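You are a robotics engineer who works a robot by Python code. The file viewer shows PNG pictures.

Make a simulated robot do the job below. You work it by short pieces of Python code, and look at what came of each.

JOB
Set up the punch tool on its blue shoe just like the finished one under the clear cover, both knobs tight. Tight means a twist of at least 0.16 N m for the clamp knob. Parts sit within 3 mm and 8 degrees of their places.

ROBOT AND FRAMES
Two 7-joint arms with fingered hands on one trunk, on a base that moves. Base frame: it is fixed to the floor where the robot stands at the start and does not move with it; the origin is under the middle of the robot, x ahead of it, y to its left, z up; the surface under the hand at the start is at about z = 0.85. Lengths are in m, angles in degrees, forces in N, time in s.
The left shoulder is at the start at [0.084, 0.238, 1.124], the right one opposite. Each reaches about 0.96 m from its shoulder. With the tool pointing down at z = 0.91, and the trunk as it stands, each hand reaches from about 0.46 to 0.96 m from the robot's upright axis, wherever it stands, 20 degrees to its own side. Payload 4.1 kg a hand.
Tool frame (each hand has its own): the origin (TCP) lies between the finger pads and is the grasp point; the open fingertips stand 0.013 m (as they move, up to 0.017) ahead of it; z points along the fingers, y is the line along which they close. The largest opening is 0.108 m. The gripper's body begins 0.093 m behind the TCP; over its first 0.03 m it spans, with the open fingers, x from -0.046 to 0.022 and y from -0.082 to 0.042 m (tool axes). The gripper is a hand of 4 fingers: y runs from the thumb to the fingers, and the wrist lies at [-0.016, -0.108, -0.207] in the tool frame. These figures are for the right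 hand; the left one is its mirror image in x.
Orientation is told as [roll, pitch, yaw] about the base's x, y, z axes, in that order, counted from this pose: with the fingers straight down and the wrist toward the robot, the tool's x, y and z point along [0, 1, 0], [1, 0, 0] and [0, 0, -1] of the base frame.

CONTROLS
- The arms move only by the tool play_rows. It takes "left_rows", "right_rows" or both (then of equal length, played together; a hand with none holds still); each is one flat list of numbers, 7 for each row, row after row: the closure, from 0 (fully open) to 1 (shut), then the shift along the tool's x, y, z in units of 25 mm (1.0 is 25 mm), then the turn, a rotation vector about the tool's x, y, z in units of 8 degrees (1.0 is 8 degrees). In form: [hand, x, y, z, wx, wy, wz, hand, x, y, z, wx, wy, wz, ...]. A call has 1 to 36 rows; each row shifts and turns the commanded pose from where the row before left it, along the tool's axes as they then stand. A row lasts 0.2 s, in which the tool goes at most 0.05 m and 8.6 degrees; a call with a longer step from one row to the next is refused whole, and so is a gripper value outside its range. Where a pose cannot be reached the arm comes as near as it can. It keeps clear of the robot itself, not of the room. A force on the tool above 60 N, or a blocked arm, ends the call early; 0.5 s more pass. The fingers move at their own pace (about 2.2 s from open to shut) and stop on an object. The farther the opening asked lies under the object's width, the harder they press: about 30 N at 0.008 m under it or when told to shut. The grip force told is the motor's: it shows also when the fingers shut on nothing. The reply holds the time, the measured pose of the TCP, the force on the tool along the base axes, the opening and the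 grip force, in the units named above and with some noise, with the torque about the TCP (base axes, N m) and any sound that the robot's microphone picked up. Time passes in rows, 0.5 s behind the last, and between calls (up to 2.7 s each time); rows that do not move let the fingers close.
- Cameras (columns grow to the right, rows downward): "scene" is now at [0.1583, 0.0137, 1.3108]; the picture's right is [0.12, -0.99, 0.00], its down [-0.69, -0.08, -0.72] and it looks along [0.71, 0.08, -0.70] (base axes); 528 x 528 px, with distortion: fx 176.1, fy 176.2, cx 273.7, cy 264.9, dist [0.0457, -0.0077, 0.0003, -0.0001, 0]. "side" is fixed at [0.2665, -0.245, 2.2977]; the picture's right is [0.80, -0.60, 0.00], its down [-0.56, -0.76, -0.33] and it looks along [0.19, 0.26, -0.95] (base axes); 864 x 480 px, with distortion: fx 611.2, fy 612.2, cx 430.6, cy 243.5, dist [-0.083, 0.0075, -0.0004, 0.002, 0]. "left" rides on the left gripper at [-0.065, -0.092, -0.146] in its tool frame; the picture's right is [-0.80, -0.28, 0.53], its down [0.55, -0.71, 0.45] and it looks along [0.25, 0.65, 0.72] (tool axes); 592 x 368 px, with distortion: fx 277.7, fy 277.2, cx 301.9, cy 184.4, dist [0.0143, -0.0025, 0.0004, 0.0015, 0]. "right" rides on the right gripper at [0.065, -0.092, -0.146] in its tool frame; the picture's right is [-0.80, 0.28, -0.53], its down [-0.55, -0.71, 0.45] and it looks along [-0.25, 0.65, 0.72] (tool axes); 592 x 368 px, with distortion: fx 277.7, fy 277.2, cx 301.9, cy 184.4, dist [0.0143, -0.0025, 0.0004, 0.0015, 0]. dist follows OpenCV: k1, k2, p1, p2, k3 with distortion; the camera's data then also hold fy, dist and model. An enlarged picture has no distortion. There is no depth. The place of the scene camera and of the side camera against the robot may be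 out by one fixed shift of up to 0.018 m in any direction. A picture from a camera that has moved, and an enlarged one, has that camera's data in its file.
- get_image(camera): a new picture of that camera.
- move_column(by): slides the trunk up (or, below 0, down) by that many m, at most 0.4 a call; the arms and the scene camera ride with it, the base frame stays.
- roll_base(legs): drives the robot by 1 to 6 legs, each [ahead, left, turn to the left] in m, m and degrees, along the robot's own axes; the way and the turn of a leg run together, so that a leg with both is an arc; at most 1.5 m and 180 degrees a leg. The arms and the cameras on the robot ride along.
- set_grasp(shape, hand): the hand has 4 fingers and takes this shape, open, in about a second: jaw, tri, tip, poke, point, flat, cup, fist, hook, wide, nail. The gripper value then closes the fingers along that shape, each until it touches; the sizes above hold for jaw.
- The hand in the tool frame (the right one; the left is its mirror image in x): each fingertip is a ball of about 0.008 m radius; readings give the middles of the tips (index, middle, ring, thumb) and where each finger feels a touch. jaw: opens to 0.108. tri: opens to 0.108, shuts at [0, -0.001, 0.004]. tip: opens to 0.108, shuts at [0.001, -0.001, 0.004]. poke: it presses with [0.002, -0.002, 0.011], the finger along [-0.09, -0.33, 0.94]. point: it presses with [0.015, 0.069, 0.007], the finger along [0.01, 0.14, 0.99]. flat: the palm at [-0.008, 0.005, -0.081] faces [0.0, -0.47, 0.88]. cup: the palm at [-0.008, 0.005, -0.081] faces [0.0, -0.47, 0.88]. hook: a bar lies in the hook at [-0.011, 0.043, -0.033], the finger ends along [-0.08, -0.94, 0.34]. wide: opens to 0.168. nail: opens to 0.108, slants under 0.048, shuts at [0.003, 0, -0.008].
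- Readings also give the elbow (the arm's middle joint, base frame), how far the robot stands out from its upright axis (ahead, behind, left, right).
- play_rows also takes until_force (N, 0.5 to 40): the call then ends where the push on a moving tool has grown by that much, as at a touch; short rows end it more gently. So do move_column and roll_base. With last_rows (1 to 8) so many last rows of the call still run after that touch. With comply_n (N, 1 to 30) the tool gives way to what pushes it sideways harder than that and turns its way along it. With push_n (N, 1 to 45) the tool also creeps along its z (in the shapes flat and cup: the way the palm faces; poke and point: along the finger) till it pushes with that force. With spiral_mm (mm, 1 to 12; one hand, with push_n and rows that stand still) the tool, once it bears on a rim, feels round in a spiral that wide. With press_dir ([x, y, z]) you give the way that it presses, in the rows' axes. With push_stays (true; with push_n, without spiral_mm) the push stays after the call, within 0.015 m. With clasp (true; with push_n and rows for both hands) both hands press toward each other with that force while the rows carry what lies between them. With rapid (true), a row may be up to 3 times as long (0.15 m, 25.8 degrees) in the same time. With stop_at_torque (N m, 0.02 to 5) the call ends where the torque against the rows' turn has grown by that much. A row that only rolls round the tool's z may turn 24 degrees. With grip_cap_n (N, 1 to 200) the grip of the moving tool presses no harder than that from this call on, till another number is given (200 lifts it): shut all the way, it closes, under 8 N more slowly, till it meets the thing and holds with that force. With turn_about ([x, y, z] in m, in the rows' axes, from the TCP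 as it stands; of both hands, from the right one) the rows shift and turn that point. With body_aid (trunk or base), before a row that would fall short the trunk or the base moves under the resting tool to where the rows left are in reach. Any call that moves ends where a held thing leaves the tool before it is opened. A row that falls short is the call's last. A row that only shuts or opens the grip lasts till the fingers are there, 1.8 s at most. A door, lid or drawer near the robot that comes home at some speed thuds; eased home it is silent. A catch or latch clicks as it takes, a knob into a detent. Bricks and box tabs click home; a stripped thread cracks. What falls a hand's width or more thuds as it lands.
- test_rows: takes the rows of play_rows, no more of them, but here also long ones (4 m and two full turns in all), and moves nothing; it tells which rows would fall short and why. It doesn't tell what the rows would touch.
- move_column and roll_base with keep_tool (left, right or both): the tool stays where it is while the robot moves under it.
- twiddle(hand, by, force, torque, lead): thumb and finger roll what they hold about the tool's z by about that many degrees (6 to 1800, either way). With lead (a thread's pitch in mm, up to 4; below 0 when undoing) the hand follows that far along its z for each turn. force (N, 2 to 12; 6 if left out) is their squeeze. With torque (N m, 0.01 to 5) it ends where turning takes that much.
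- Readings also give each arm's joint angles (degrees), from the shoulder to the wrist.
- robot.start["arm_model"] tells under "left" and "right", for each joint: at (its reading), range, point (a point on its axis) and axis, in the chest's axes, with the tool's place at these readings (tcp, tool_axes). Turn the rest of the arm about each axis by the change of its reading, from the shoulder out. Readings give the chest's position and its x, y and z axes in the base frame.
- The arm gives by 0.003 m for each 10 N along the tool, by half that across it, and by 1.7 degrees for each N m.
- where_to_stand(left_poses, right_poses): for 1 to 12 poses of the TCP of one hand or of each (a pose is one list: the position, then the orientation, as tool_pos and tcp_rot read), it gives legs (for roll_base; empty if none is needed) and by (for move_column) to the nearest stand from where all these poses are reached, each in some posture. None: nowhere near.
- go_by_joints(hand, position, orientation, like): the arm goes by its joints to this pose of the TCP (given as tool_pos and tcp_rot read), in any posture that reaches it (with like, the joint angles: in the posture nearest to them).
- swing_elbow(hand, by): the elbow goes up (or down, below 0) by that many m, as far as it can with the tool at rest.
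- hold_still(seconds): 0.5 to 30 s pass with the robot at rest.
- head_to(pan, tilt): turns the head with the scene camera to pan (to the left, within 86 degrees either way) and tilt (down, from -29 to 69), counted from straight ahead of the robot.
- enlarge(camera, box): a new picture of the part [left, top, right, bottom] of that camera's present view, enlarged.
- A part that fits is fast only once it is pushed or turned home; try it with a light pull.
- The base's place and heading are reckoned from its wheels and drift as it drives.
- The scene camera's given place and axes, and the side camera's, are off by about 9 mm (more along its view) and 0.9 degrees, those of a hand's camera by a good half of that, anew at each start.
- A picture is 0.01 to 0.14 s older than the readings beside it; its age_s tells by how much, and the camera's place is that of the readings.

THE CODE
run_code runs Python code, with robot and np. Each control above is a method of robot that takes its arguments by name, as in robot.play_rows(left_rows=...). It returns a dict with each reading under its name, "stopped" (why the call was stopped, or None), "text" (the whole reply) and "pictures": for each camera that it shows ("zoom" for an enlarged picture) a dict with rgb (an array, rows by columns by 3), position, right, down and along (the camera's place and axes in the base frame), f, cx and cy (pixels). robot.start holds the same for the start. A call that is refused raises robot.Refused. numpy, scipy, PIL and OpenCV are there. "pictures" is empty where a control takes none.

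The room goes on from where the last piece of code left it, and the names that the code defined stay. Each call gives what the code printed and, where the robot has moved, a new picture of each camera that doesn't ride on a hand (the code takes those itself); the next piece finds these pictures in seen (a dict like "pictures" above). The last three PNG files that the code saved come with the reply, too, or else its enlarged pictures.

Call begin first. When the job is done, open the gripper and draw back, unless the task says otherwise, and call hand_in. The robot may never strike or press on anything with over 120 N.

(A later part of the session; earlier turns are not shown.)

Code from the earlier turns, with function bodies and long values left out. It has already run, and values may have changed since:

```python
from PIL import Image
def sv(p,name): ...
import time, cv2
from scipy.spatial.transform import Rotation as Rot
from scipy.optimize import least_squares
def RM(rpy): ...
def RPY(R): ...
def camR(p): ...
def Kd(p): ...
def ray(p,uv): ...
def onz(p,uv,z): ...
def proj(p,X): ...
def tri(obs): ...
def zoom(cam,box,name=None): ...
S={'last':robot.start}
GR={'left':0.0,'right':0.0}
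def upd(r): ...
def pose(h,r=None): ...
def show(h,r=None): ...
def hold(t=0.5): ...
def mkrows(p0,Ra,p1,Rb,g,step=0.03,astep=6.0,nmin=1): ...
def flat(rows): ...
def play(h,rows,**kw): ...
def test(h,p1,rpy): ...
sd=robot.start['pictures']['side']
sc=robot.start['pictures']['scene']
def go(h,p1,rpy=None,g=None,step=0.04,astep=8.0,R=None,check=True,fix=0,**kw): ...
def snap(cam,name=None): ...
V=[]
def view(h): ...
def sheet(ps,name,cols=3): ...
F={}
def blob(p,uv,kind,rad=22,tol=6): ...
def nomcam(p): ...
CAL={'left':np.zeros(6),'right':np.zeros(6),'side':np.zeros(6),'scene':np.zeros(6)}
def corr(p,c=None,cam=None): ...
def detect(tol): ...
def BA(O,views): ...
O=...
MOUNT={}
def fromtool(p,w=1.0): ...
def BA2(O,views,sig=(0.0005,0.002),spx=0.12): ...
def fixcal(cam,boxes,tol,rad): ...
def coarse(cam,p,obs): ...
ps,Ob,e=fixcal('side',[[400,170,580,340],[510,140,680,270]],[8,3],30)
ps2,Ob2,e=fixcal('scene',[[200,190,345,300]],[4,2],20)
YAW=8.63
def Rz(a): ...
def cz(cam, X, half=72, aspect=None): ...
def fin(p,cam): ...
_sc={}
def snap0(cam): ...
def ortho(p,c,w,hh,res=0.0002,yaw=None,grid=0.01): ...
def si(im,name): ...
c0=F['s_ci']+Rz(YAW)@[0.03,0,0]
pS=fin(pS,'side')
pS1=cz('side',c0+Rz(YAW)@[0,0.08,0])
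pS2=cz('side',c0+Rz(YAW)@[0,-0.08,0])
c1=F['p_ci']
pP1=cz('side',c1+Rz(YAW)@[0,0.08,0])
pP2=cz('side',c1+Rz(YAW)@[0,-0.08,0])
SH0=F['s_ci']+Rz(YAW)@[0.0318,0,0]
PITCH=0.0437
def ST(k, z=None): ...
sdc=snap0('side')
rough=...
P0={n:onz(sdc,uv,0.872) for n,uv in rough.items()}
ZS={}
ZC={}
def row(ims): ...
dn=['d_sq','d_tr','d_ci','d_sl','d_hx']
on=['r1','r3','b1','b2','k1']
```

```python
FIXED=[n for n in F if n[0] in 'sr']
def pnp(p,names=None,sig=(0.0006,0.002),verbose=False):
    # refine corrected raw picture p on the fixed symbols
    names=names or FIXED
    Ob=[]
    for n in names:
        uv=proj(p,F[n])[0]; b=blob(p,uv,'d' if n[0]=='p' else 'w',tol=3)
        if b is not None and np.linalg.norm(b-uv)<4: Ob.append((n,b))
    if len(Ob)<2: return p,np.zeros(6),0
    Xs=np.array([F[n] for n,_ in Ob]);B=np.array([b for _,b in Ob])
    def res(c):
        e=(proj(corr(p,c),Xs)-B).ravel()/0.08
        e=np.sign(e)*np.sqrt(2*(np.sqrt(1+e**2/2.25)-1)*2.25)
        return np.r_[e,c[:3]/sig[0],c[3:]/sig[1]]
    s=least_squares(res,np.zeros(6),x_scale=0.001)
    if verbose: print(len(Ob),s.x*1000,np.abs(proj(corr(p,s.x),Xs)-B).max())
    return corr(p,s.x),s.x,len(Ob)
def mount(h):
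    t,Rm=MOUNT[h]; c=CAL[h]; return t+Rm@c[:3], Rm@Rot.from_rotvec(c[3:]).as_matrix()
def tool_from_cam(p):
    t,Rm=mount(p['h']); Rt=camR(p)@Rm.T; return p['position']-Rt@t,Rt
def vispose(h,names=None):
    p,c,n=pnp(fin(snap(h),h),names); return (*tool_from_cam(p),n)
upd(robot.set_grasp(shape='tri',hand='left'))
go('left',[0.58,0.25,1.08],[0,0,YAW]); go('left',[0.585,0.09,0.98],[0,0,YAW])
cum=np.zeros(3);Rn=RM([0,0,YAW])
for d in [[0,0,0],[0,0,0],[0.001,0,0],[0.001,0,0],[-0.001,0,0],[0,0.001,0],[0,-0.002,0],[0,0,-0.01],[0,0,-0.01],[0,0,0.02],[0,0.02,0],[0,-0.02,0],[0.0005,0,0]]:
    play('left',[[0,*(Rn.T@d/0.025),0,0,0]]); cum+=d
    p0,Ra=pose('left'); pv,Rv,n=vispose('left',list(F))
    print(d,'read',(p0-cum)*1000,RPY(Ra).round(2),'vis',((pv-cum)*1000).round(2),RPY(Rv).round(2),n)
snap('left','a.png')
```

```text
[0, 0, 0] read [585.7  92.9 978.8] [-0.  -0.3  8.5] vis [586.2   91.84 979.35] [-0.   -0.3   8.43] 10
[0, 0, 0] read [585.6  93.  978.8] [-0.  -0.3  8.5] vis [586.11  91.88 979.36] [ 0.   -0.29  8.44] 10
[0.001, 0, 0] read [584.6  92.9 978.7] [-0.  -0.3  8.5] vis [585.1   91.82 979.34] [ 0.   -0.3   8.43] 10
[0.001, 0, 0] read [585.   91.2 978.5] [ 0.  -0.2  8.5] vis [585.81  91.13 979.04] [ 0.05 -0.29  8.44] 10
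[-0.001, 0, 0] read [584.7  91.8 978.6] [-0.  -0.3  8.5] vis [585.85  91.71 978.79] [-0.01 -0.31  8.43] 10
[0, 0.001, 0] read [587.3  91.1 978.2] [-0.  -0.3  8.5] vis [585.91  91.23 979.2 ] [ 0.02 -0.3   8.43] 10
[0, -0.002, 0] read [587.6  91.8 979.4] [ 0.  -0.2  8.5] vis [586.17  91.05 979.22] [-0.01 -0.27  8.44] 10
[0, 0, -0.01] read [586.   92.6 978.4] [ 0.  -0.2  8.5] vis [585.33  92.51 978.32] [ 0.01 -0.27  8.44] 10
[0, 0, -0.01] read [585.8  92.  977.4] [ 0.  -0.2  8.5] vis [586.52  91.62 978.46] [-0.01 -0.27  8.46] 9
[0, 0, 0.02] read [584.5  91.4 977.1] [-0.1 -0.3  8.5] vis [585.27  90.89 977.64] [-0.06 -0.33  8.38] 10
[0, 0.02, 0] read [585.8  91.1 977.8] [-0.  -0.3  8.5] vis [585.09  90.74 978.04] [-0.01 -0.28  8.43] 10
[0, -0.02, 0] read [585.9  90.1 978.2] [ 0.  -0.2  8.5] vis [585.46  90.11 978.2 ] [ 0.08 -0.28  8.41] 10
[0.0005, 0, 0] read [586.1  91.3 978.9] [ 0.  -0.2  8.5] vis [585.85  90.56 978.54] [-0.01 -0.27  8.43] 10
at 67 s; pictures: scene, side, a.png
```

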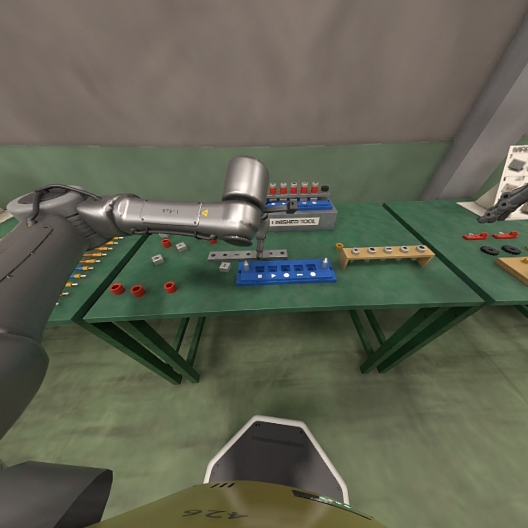

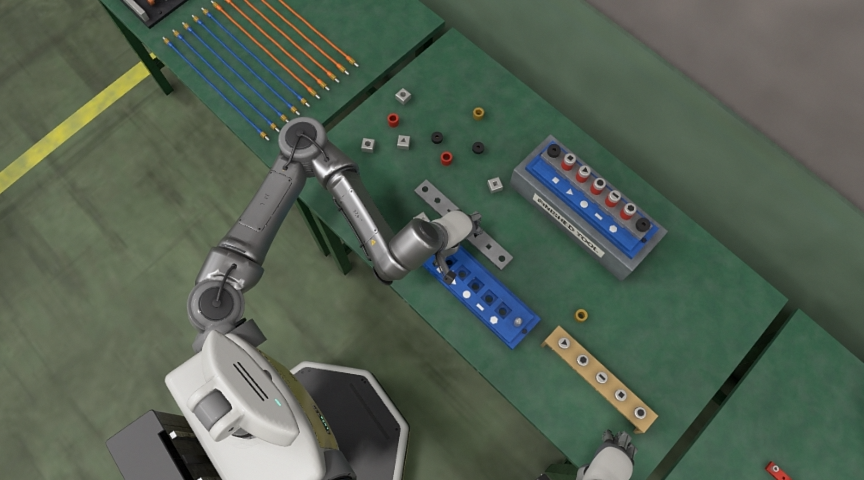

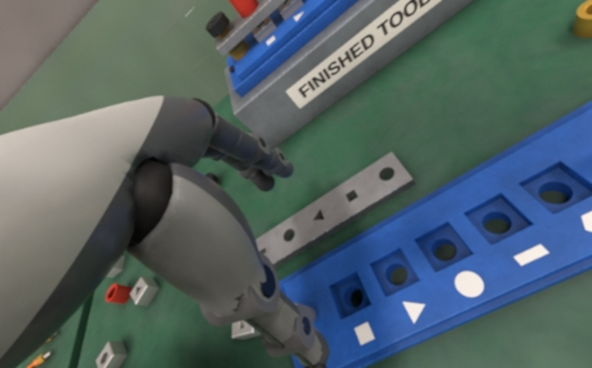

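```python
def fromtool(p,w=0.6):
    t,Rm=MOUNT[p['h']]; q=dict(p); pos=p['tp']+p['tR']@t; Rc=p['tR']@Rm
    q['position']=w*pos+(1-w)*np.array(p['position'])
    q['right'],q['down'],q['along']=Rc.T; return q
VV=[fromtool(p,0.65) for p in V]
x,names,e,sdv=BA2(O,VV,sig=(0.0006,0.0006),spx=0.07)
print(np.sqrt((e**2).mean()),np.median(np.abs(e)))
print(x[:12],sdv[:12]); nv=len(V)
print((x[12:12+6*nv].reshape(nv,6)*1000).std(0))
CAL['left'],CAL['right']=x[:6],x[6:12]; F.update(dict(zip(names,x[12+6*nv:].reshape(-1,3))))
for n,s_ in zip(names,sdv[12+6*nv:].reshape(-1,3)): print(n,F[n],s_)
for k in 'spr':
    Q=np.array([F[k+'_'+n] for n in ['sq','tr','ci','sl','hx']]); d=Q[-1]-Q[0]; print(k,np.linalg.norm(d)/4,np.degrees(np.arctan2(d[1],d[0])))
def refit(cam,ps):
    Ob=[]
    for p in ps:
        q=corr(p,cam=cam)
        for n,X in F.items():
            uv=proj(q,X)[0]; b=blob(p,uv,'d' if n[0]=='p' else 'w',rad=30 if cam=='side' else 20,tol=4)
            if b is not None: Ob.append((p,n,b))
    def res(c): return np.r_[np.concatenate([proj(corr(p,c,cam),F[n])[0]-b for p,n,b in Ob]),c[:3]/0.02*.1,c[3:]/0.02*.1]
    s=least_squares(res,CAL[cam],loss='soft_l1',f_scale=0.15,x_scale=0.001); CAL[cam]=s.x
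    print(cam,len(Ob),s.x,np.sqrt((s.fun[:-6]**2).mean()))
refit('side',ps); refit('scene',ps2); _sc.clear()
```

```text
0.06593338115043328 0.03022331551942159
[ 0.0065  0.0016  0.0064 -0.0013  0.     -0.0092  0.0013 -0.001  -0.0016 -0.0027 -0.0046  0.0004] [0.0007 0.0006 0.0011 0.0008 0.0007 0.0011 0.0007 0.0006 0.0011 0.0009 0.0008 0.001 ]
[0.4152 0.309  0.4194 0.5241 0.8179 0.924 ]
p_ci [0.6622 0.1602 0.8615] [0.0004 0.0005 0.0011]
p_e1 [0.6816 0.0302 0.8618] [0.0004 0.0004 0.0011]
p_hx [0.6491 0.2464 0.8615] [0.0005 0.0007 0.0011]
p_sl [0.6561 0.2038 0.8612] [0.0004 0.0006 0.0011]
p_sq [0.6751 0.0736 0.8616] [0.0004 0.0004 0.0011]
p_tr [0.6687 0.1167 0.8616] [0.0004 0.0004 0.0011]
r_ci [ 0.8881 -0.0014  0.9654] [0.0007 0.0005 0.0012]
r_hx [ 0.9008 -0.0878  0.9657] [0.0008 0.0005 0.0012]
r_sl [ 0.8948 -0.0445  0.9655] [0.0007 0.0005 0.0011]
r_sq [0.875  0.0851 0.9654] [0.0007 0.0005 0.0011]
r_tr [0.8817 0.0418 0.9654] [0.0007 0.0005 0.0011]
s_ci [0.5551 0.0087 0.8756] [0.0003 0.0003 0.0011]
s_hx [ 0.5681 -0.0779  0.8757] [0.0003 0.0003 0.0011]
s_sl [ 0.5617 -0.0345  0.8757] [0.0003 0.0003 0.0011]
s_sq [0.5422 0.0954 0.8755] [0.0004 0.0004 0.0011]
s_tr [0.5487 0.052  0.8755] [0.0003 0.0004 0.0011]
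s 0.04380541717307074 -81.48064561344626
p 0.04369832992578725 98.56867871773647
r 0.043696414196554234 -81.51785154834378
side 23 [-0.004   0.0061  0.0293  0.0125  0.0009  0.0056] 0.14488147506977925
scene 16 [ 0.0013  0.0032  0.0083 -0.0006  0.0118  0.0119] 0.07700753471536304
at 67 s; pictures: none, as the robot has not moved
```

```python
YAW=8.53; PITCH=0.04375
SH0=F['s_ci']+Rz(YAW)@[0.0318,0,0]
pa=fin(zoom('side',[470,110,690,290]),'side'); sv(pa,'a.png')
pb=fin(zoom('scene',[232,160,350,245]),'scene'); 
im=pb['rgb'].astype(float); im=np.clip((im-70)*2.5+90,0,255).astype(np.uint8); si(cv2.resize(im,None,fx=2,fy=2,interpolation=cv2.INTER_CUBIC),'b.png')
pc=fin(zoom('scene',[330,215,440,290]),'scene'); si(cv2.resize(pc['rgb'],None,fx=2,fy=2,interpolation=cv2.INTER_CUBIC),'c.png')
```

```text
at 67 s; pictures: a.png, b.png, c.png
```

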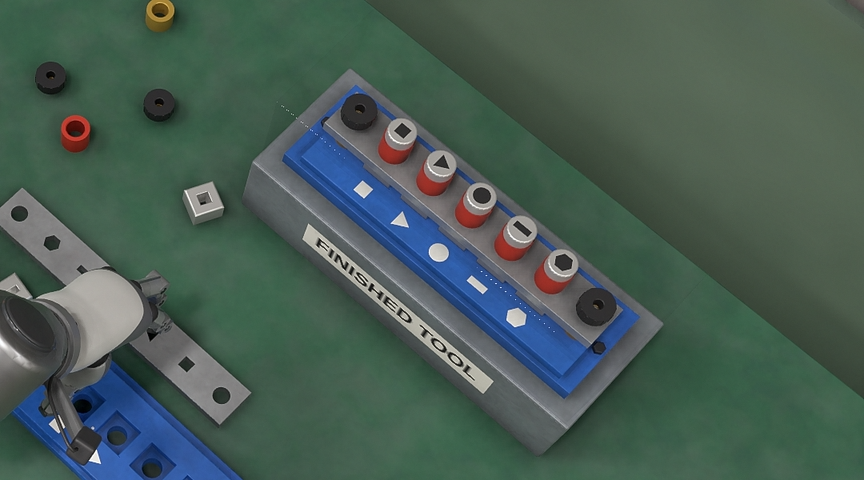

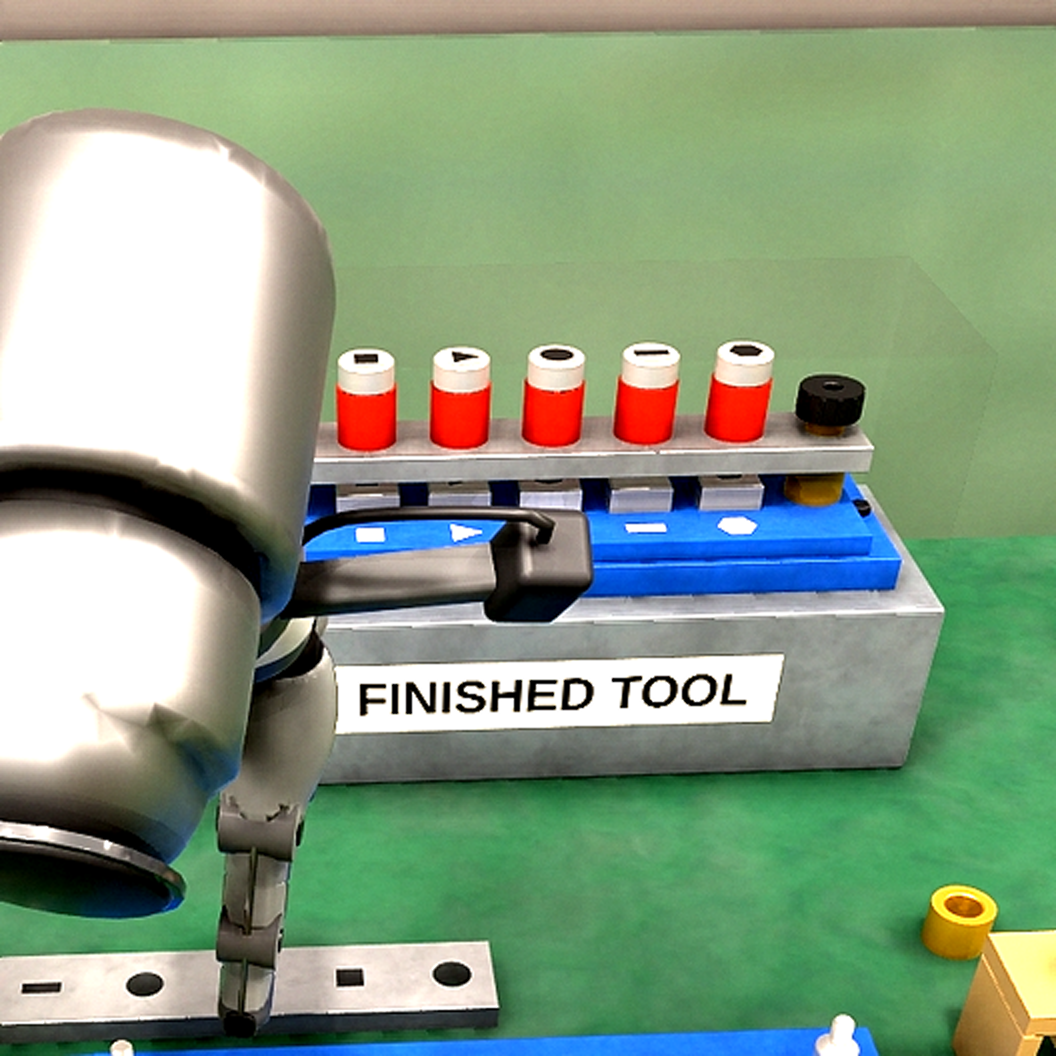

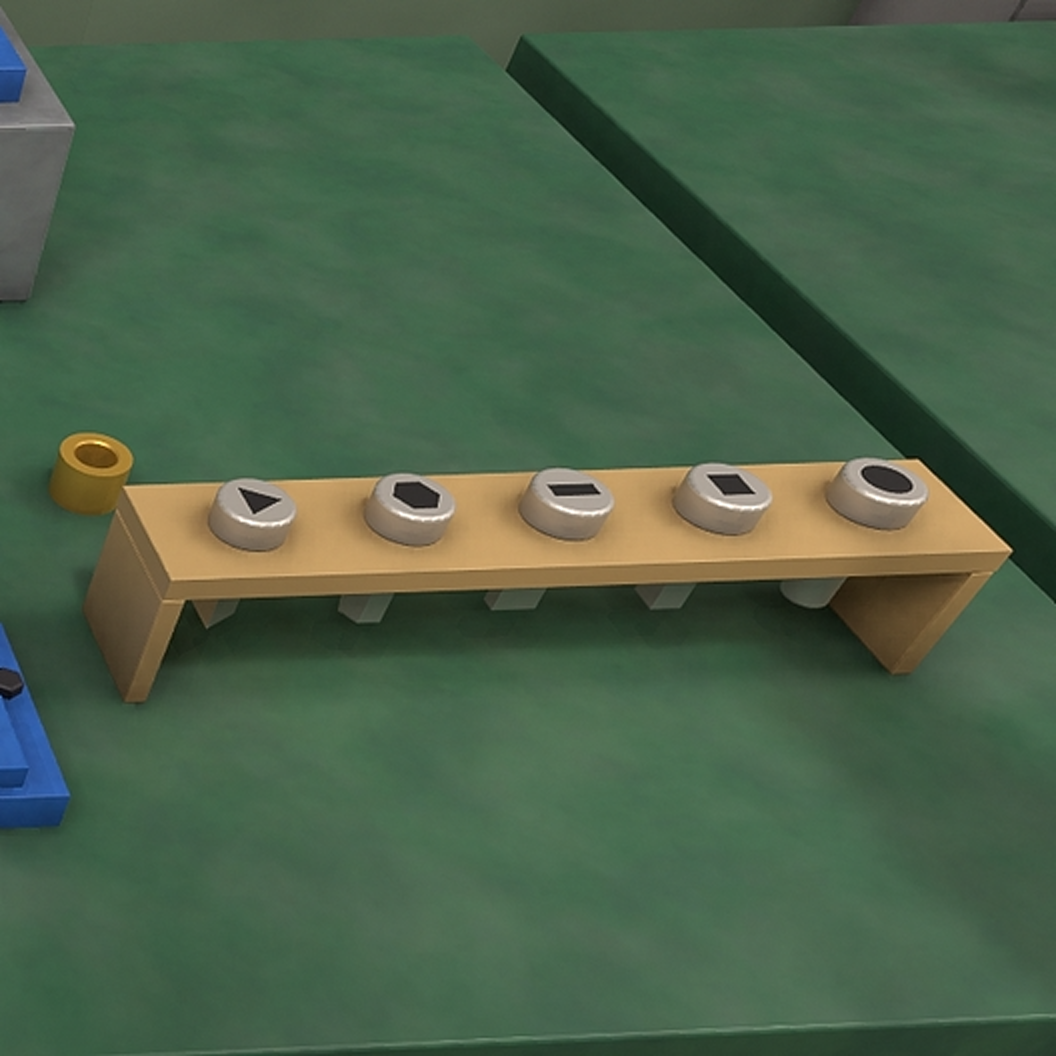

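```python
def L(X): return Rz(YAW).T@(np.array(X)-[SH0[0],SH0[1],0])
def Wd(l): return Rz(YAW)@np.array(l,float)+[SH0[0],SH0[1],0]
X,_=tri([(pa,(568,427)),(pb,(944/2,609/2))]);print('stand FR top',X,_,L(X))
X2,_=tri([(pa,(541,455)),(pb,(905/2,767/2))]);print('stand FR bottom',X2,_,L(X2))
for uv in [(252,163),(349,68),(663,324)]: print(onz(pa,uv,X[2]),L(onz(pa,uv,X[2])))
o,v=ray(pb,(995/2,338/2))
for z in [1.05,1.06,1.07,1.08,1.09]: print(z,L(onz(pb,(995/2,338/2),z)),L(onz(pa,(280,105),z)))
print('die',L(P0['d_sq']))
# hand outline
go('left',[0.585,0.09,1.0],[0,0,-90+YAW])
play('left',[[0.55,0,0,0,0,0,0]]*3);GR['left']=0.55; show('left'); print(S['last']['left_fingertips'])
p=cz('scene',pose('left')[0]+[0,0.02,0.06],60); si(cv2.resize(p['rgb'],None,fx=2,fy=2,interpolation=cv2.INTER_CUBIC),'a.png'); ph=p
snap('left','b.png')
```

```text
stand FR top [ 0.8809 -0.1877  0.9381] [0.0006313381501616137, 0.000631338150161549] [ 0.2612 -0.2426  0.9381]
stand FR bottom [ 0.8834 -0.1895  0.8491] [0.0012160071221518334, 0.0012160071221518226] [ 0.2635 -0.2448  0.8491]
[0.8237 0.1731 0.9381] [0.2582 0.1227 0.9381]
[0.9597 0.195  0.9381] [0.396  0.1242 0.9381]
[ 1.0142 -0.1676  0.9381] [ 0.3961 -0.2425  0.9381]
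1.05 [ 0.2929 -0.2474  1.05  ] [0.2643 0.1151 1.05  ]
1.06 [ 0.2647 -0.2353  1.06  ] [0.2592 0.1125 1.06  ]
1.07 [ 0.2366 -0.2232  1.07  ] [0.2541 0.1099 1.07  ]
1.08 [ 0.2084 -0.2112  1.08  ] [0.249  0.1073 1.08  ]
1.09 [ 0.1802 -0.1991  1.09  ] [0.244  0.1047 1.09  ]
die [0.2276 0.1491 0.872 ]
left pos [0.585, 0.0916, 1.0005] rot [0.1, -0.1, -81.8] F [-1.4, -0.5, 0.7] T [0.01, 0.05, 0.01] w 0.0483 gf 0.1 stopped: None
[[-0.0097, 0.0321, 0.0034], [0.0088, 0.0321, 0.0044], [0.0274, -0.0079, -0.0601], [0.0033, -0.0315, 0.0032]]
at 72 s; pictures: scene, side, a.png, b.png
```

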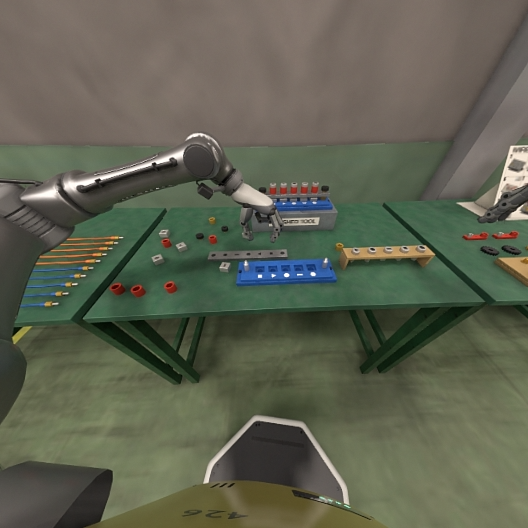

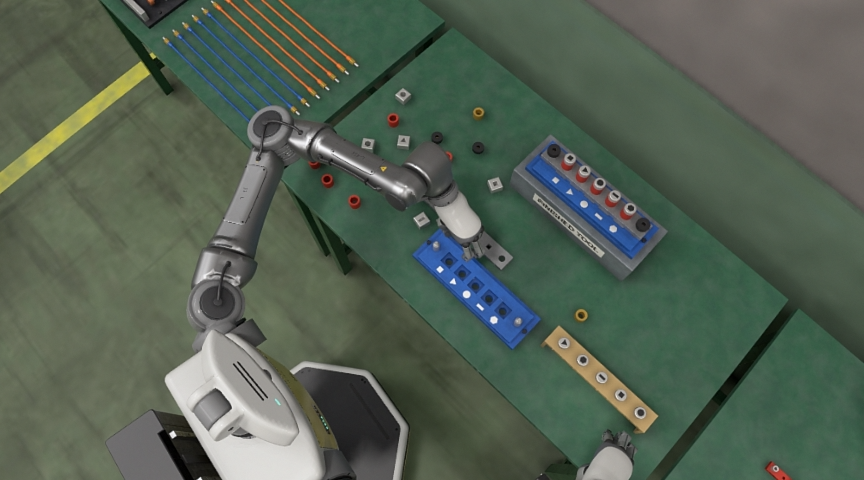

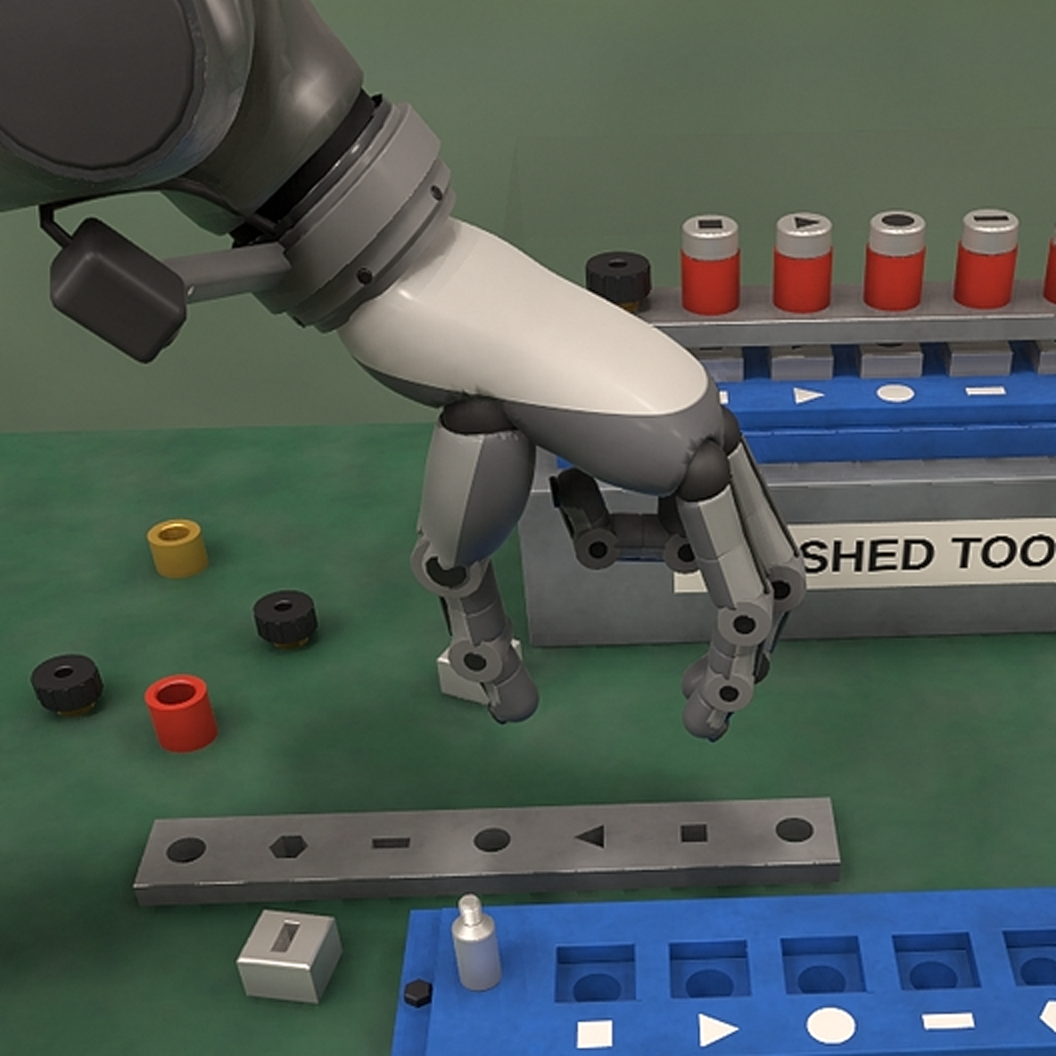

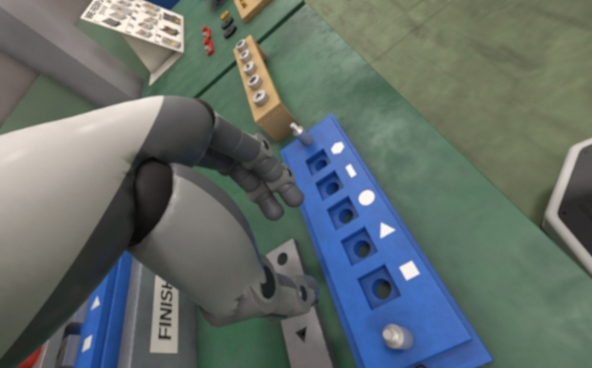

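```python
def po(n,px,py,x0=0,z=0.872):  # pixel in 300px ortho tile -> world
    return P0[n]+Rz(YAW)@[-(py-150)*0.0002,-(px-x0-150)*0.0002,0]
DIE={'tr':[po('d_tr',451.5,150,300),37.6],'sq':[po('d_sq',162,149),-25.7],'ci':[po('d_ci',755,143,600),2.1],'sl':[po('d_sl',1064,161.5,900),-11.6],'hx':[po('d_hx',1345,157,1200),35.7]}
X=DIE['tr'][0]
go('left',[0.62,0.30,1.02],[0,0,-20])
go('left',[X[0],X[1],0.98],[0,0,YAW+37.6])
go('left',[X[0],X[1],0.905],[0,0,YAW+37.6],step=0.02); hold(); show('left')
snap('left','a.png')
pz=cz('left',X-[0,0,0.008],50); si(cv2.resize(pz['rgb'],None,fx=2,fy=2,interpolation=cv2.INTER_CUBIC),'b.png')
```

```text
left pos [0.6765, 0.4291, 0.9046] rot [0.3, -0.3, 46.1] F [-0.2, -0.2, -0.8] T [0.01, 0.02, -0.02] w 0.0481 gf 0.0 stopped: None
at 79 s; pictures: scene, side, a.png, b.png
```

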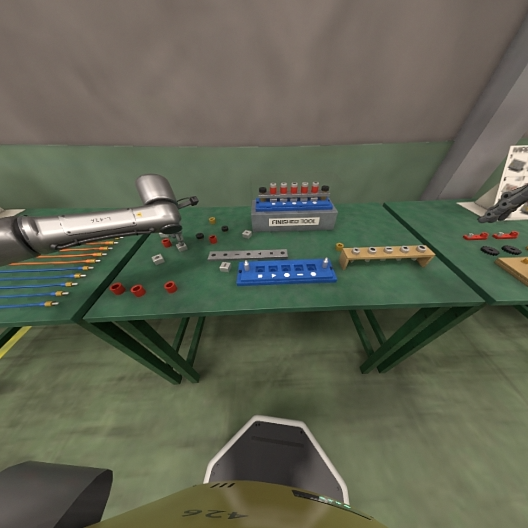

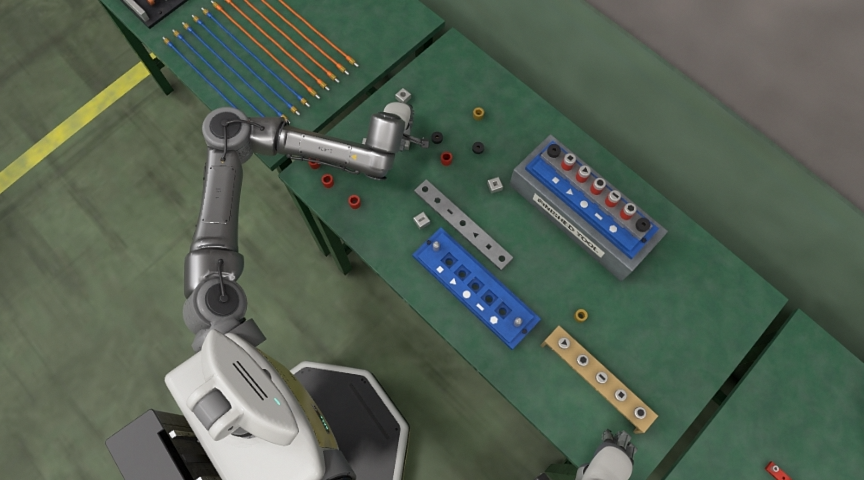

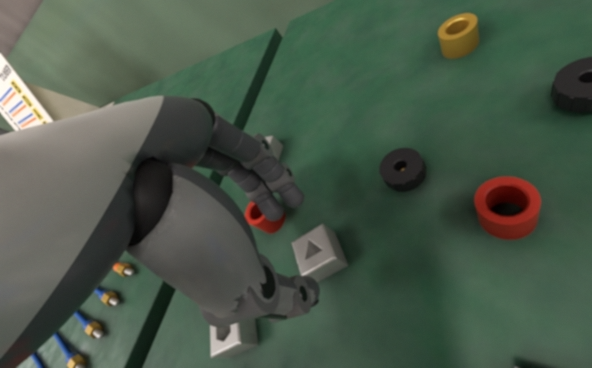

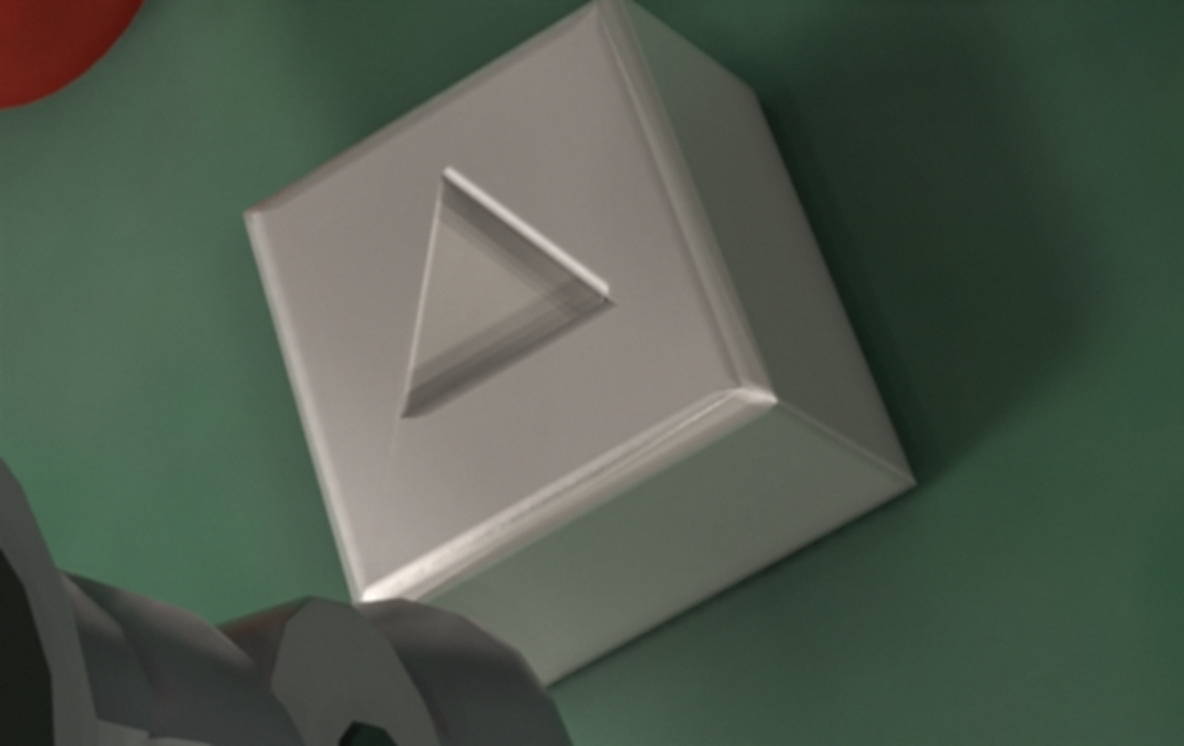

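```python
from scipy.spatial import ConvexHull
def samp(im,uv):
    return cv2.remap(im,uv[...,0].astype(np.float32),uv[...,1].astype(np.float32),cv2.INTER_LINEAR,borderMode=cv2.BORDER_CONSTANT,borderValue=np.nan)
def hull_samples(p,Vs,ds=5):
    uv=proj(p,Vs); hv=ConvexHull(uv).vertices; out=[]
    cen=uv[hv].mean(0); acc=0
    for a,b in zip(hv,np.roll(hv,-1)):
        d=uv[b]-uv[a]; l=np.linalg.norm(d)
        if l<1e-6: continue
        n=np.array([d[1],-d[0]])/l
        if n@(uv[a]-cen)<0: n=-n
        while acc<l: out.append((a,b,acc/l,*n)); acc+=ds
        acc-=l
    return np.array(out)
def edges(p,pts,nrm,srch,mode='chroma',thr=0.12):
    im=p['rgb'].astype(np.float32); s=np.arange(-srch-5,srch+5.01,0.5)
    tan=np.c_[-nrm[:,1],nrm[:,0]]
    prof=np.mean([samp(im,pts[:,None]+s[None,:,None]*nrm[:,None]+k*tan[:,None]) for k in(-1.5,0,1.5)],0)
    if mode=='chroma': f=(prof[...,0]+3)/(prof.sum(-1)+9)*3
    elif mode=='dark': f=-prof.mean(-1)/100
    elif mode=='bright': f=prof.mean(-1)/100
    g=np.full(f.shape,-9.); g[:,4:-4]=f[:,:-8]-f[:,8:]
    g[:,:10]=-9;g[:,-10:]=-9; g=np.nan_to_num(g,nan=-9)
    k=g.argmax(1); ok=g.max(1)>thr; off=np.zeros(len(pts))
    for i in np.where(ok)[0]:
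        seg=prof[i,k[i]-7:k[i]+8]; ci,co=seg[:2].mean(0),seg[-2:].mean(0); d=ci-co
        if not np.isfinite(seg).all() or d@d<100: ok[i]=False; continue
        al=np.clip((seg-co)@d/(d@d),-0.1,1.1); off[i]=s[k[i]-7]-0.25+al.sum()*0.5
    return off,ok
def silfit(ps,model,x0,sig,srch=(16,8,4,3),mode='chroma',masks=None,thr=0.12,quiet=False):
    x0=np.array(x0,float);sig=np.array(sig,float);x=x0.copy();fr=sig>0
    for sr in srch:
        D=[]
        for j,p in enumerate(ps):
            Vs=model(x); hs=hull_samples(p,Vs); a,b,t,n=hs[:,0].astype(int),hs[:,1].astype(int),hs[:,2:3],hs[:,3:5]
            uv=proj(p,Vs); pts=uv[a]*(1-t)+uv[b]*t
            off,ok=edges(p,pts,n,sr,mode,thr)
            if masks and masks[j] is not None: ok&=masks[j](pts)
            D.append((p,a[ok],b[ok],t[ok],n[ok],(pts+off[:,None]*n)[ok]))
        fs=max(0.5,sr/6)
        def res(y,raw=False):
            xx=x0.copy();xx[fr]=x0[fr]+y*sig[fr];Vs=model(xx);e=[]
            for p,a,b,t,n,q in D:
                uv=proj(p,Vs);e.append(((uv[a]*(1-t)+uv[b]*t-q)*n).sum(1))
            e=np.concatenate(e)
            if raw: return e
            return np.r_[np.sign(e)*np.sqrt(np.log1p((e/fs)**2)),y]
        s=least_squares(res,(x-x0)[fr]/sig[fr]); x=x0.copy(); x[fr]=x0[fr]+s.x*sig[fr]
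    e=res(s.x,True); S['fitD']=D; S['fite']=e
    if not quiet: print('fit n',len(e),'inl',(np.abs(e)<1).sum(),'med',np.median(np.abs(e)).round(2))
    return x
def overlay(p,Vsets,pts=None,k=2,hull=True):
    im=cv2.resize(p['rgb'],None,fx=k,fy=k,interpolation=cv2.INTER_CUBIC)
    for Vs in Vsets:
        uv=(proj(p,Vs)+0.5)*k-0.5
        if hull: uv=uv[ConvexHull(uv).vertices]
        cv2.polylines(im,[np.round(uv*16).astype(np.int32)],True,(255,255,0),1,cv2.LINE_AA,4)
    if pts is not None:
        for q in (pts+0.5)*k-0.5: cv2.circle(im,(int(round(q[0])),int(round(q[1]))),2,(255,0,255),-1)
    return im
def Rxyz(rx,ry,yaw): return Rot.from_euler('xyz',[rx,ry,yaw],degrees=True).as_matrix()
SQ=np.array([[1,1],[-1,1],[-1,-1],[1,-1.]])
def die_local(a,H,c=0.0013):
    return np.vstack([np.c_[SQ*a/2,np.zeros(4)],np.c_[SQ*a/2,np.full(4,H-c)],np.c_[SQ*(a/2-c),np.full(4,H)]])
def die_model(x): # x,y,z(bottom),yaw,rx,ry,a,H
    return die_local(x[6],x[7])@Rxyz(x[4],x[5],x[3]).T+x[:3]
ZS={n:cz('side',P0[n]) if False else p for n,p in ZS.items()}
X=DIE['tr'][0]
x=silfit([pz],die_model,[X[0],X[1],0.849,YAW+37.6,0,0,0.0296,0.021],[.003,.003,0,3,0,0,.002,.003],srch=(25,16,8,4,3))
print(x); si(overlay(pz,[die_model(x)],S['fitD'][0][5]),'a.png')
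x2=silfit([ZS['d_tr']],die_model,[X[0],X[1],0.849,YAW+37.6,0,0,0.0296,0.021],[.003,.003,0,3,0,0,.002,.003],srch=(6,4,3)); print(x2)
for n in ['sq','ci','sl','hx']:
    X=DIE[n][0]; print(n,silfit([ZS['d_'+n]],die_model,[X[0],X[1],0.849,YAW+DIE[n][1],0,0,0.0296,0.021],[.003,.003,0,3,0,0,.002,.003],srch=(6,4,3)))
```

```text
fit n 112 inl 112 med 0.12
[ 0.6784  0.4352  0.849  45.5966  0.      0.      0.03    0.0208]
fit n 58 inl 56 med 0.1
[ 0.6782  0.4318  0.849  45.6028  0.      0.      0.0297  0.0194]
fit n 56 inl 56 med 0.11
sq [  0.7916   0.1937   0.849  -17.4851   0.       0.       0.0295   0.0196]
fit n 58 inl 58 med 0.24
ci [ 0.759   0.5465  0.849  10.5005  0.      0.      0.0297  0.0198]
fit n 49 inl 48 med 0.08
sl [ 0.5852  0.2267  0.849  -2.6737  0.      0.      0.0296  0.0192]
fit n 60 inl 58 med 0.09
hx [ 0.5989  0.4804  0.849  43.889   0.      0.      0.0298  0.0191]
at 79 s; pictures: a.png
```

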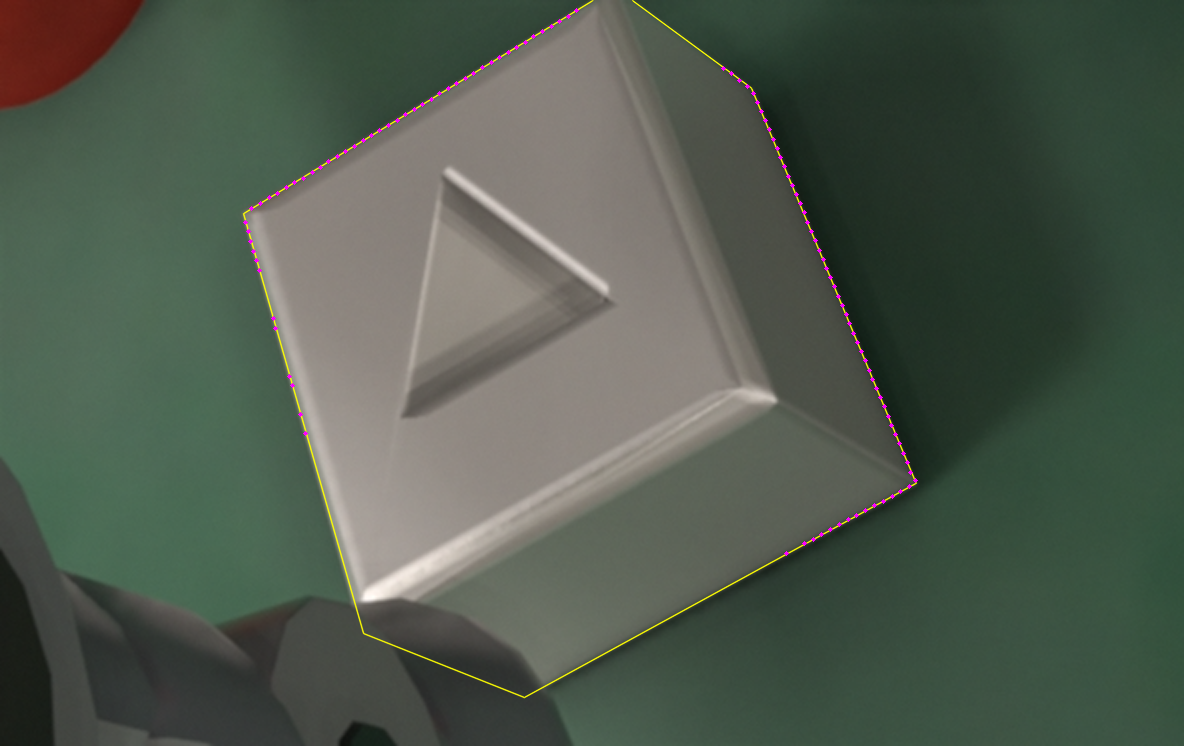

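```python
DA,DH=0.0297,0.020
def mv(h,cur,p1,R1=None,step=0.01,astep=5,g=None,extra=0,**kw):
    if g is not None: GR[h]=g
    rows=mkrows(cur[0],cur[1],np.array(p1,float),cur[1] if R1 is None else R1,GR[h],step,astep)+[[GR[h],0,0,0,0,0,0]]*extra
    return play(h,rows,**kw)
def dmv(h,d,**kw):
    c=pose(h); return mv(h,c,c[0]+np.array(d,float),**kw)
def grip(h,g,cap=None,n=2,**kw):
    GR[h]=g
    if cap: kw['grip_cap_n']=cap
    return play(h,[[g,0,0,0,0,0,0]]*n,**kw)
def chroma_edges(): pass
x=silfit([pz],die_model,[0.678,0.435,0.85,45.6,0,0,DA,DH],[.003,.003,.003,3,0,0,0,0],thr=0.07); print(x)
cur=tool_from_cam(pz); print(cur[0],RPY(cur[1]))
tgt=np.array([x[0],x[1],x[2]+DH-0.001]); Rt=RM([0,0,x[3]])
r=mv('left',cur,tgt+[0,0,0.012],Rt); 
pz=cz('left',x[:3]+[0,0,0.01],56)
x=silfit([pz],die_model,x,[.003,.003,.003,3,0,0,0,0],thr=0.07); print(x)
cur=tool_from_cam(pz); print(cur[0],RPY(cur[1]))
tgt=np.array([x[0],x[1],x[2]+DH-0.001]); Rt=RM([0,0,x[3]])
r=mv('left',cur,tgt,Rt,step=0.004,until_force=5); show('left')
pz=cz('left',x[:3]+[0,0,0.01],60)
x=silfit([pz],die_model,x,[.003,.003,.003,3,0,0,0,0],thr=0.07); print(x)
cur=tool_from_cam(pz); print('die in tool',cur[1].T@(x[:3]+[0,0,DH]-cur[0]))
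si(overlay(pz,[die_model(x)],S['fitD'][0][5]),'a.png')
```

```text
fit n 178 inl 164 med 0.16
[ 0.6781  0.4333  0.8525 45.4795  0.      0.      0.0297  0.02  ]
[0.6769 0.4287 0.9048] [ 0.3 -0.3 46.1]
fit n 179 inl 165 med 0.11
[ 0.6778  0.4325  0.8521 45.4793  0.      0.      0.0297  0.02  ]
[0.6779 0.4336 0.884 ] [ 0.1  0.  45.6]
left pos [0.6778, 0.4331, 0.8711] rot [0.1, 0.0, 45.6] F [-0.6, 0.0, 0.5] T [0.0, 0.0, 0.02] w 0.0481 gf 0.1 stopped: None
fit n 178 inl 173 med 0.12
[ 0.678   0.4331  0.8522 45.5289  0.      0.      0.0297  0.02  ]
die in tool [ 0.0003  0.     -0.0011]
at 81 s; pictures: scene, side, a.png
```

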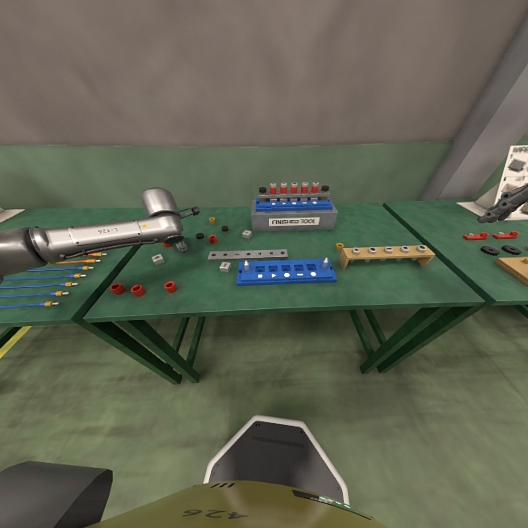

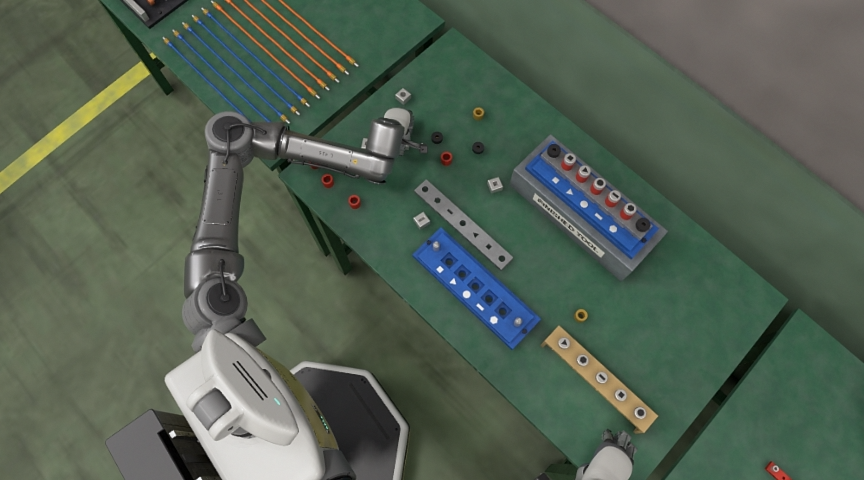

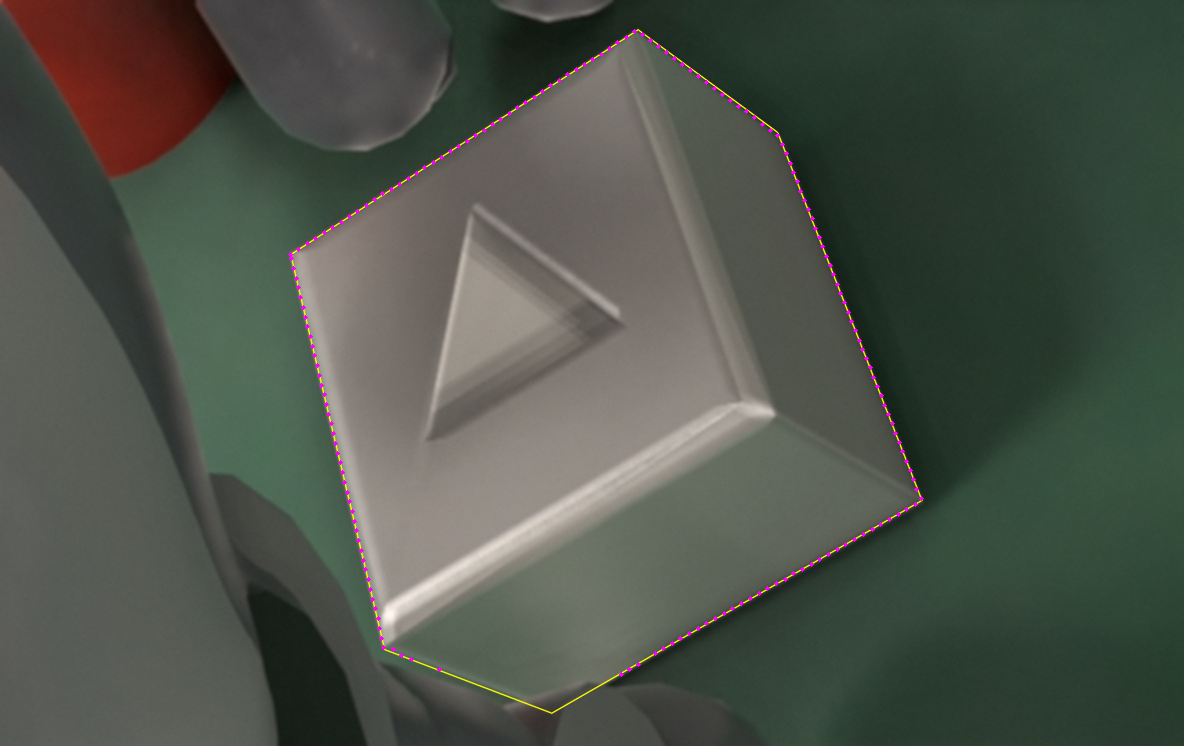

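```python
dmv('left',[0,0,-0.001])
r=grip('left',1.0,cap=15); show('left'); print(r['text'])
dmv('left',[0,0,0.03],step=0.008); hold(1); show('left'); print(S['last']['left_mean force'],S['last']['left_fingertips'])
c=pose('left')
pz=cz('left',c[0]-[0,0,0.01],60)
x=silfit([pz],die_model,[c[0][0],c[0][1],c[0][2]-0.019,45.5,0,0,DA,DH],[.003,.003,.003,3,3,3,0,0],thr=0.07); print(x)
cur=tool_from_cam(pz); print('die in tool',cur[1].T@(x[:3]+[0,0,DH]-cur[0]),RPY(cur[1]))
si(overlay(pz,[die_model(x)],S['fitD'][0][5]),'a.png')
```

```text
left pos [0.677, 0.4326, 0.8704] rot [0.0, 0.0, 45.6] F [-0.9, -0.2, 0.5] T [0.02, -0.02, 0.0] w 0.0247 gf 15.2 stopped: None
clock: 84.0
left_tool_pos: [0.677, 0.4326, 0.8704]
left_tcp_rot: [0.0, 0.0, 45.6]
left_contact_force: [-0.9, -0.2, 0.5]
left_mean force: [0.03, -0.02, 0.12]
left_ft_torque: [0.02, -0.02, 0.0]
left_gripper_width: 0.0247
left_gripper_force: 15.2
left_shape: tri
left_fingertips: [[-0.0096, 0.0196, 0.0044], [0.0091, 0.0202, 0.0041], [0.0269, -0.0075, -0.0676], [0.0008, -0.0214, 0.0033]]
left_touch: [[-0.0096, 0.0131, 0.0043], [0.0089, 0.0134, 0.003], -, [0.0008, -0.0156, 0.0028]]
left_joint angles: [57.4, 72.0, -65.2, 107.4, 46.2, -83.8, 98.6]
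left_elbow: [0.3021, 0.5563, 1.0991]
right_tool_pos: [0.4969, -0.42, 1.1006]
right_tcp_rot: [0.1, -0.3, 9.7]
right_contact_force: [0.1, -0.6, 0.0]
right_mean force: [-0.06, 0.03, 0.05]
right_ft_torque: [0.01, -0.03, 0.01]
right_gripper_width: 0.1079
right_gripper_force: 0.1
right_shape: jaw
right_fingertips: [[0.0099, 0.0611, 0.0036], [-0.0102, 0.0614, 0.0039], [-0.0276, 0.0627, -0.0001], [-0.007, -0.0606, 0.0021]]
right_joint angles: [95.0, 111.7, -80.8, 110.5, -75.5, 61.2, -168.8]
right_elbow: [0.0946, -0.5998, 1.2624]
left joints allow a turn about the tool's z of: [180.0, -100.0]
trunk travel left (down, up): [-0.625, 0.315]
robot x, y, heading: [-0.0027, 0.0012, -0.1]
stands out: [0.727, 0.289, 0.628, 0.674]
chest position: [0.0037, -0.0006, 1.1173]
chest axes: [[1.0, 0.0, -0.0032], [0.0, 1.0, 0.0003], [0.0032, -0.0003, 1.0]]
head pan, tilt: [6.8, 44.1]
left pos [0.6777, 0.4336, 0.8986] rot [-0.1, 0.0, 45.6] F [0.6, -0.2, -1.0] T [-0.01, 0.02, 0.03] w 0.0249 gf 15.4 stopped: None
[-0.02, -0.38, -1.22] [[-0.0094, 0.0203, 0.0048], [0.0091, 0.0202, 0.0041], [0.0269, -0.0039, -0.0705], [0.0008, -0.0214, 0.0033]]
fit n 92 inl 91 med 0.17
[ 0.6769  0.4314  0.8811 46.4396 -1.0368  1.4206  0.0297  0.02  ]
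die in tool [-0.0004 -0.0016 -0.0019] [-0.1  0.  45.6]
at 86 s; pictures: scene, side, a.png
```

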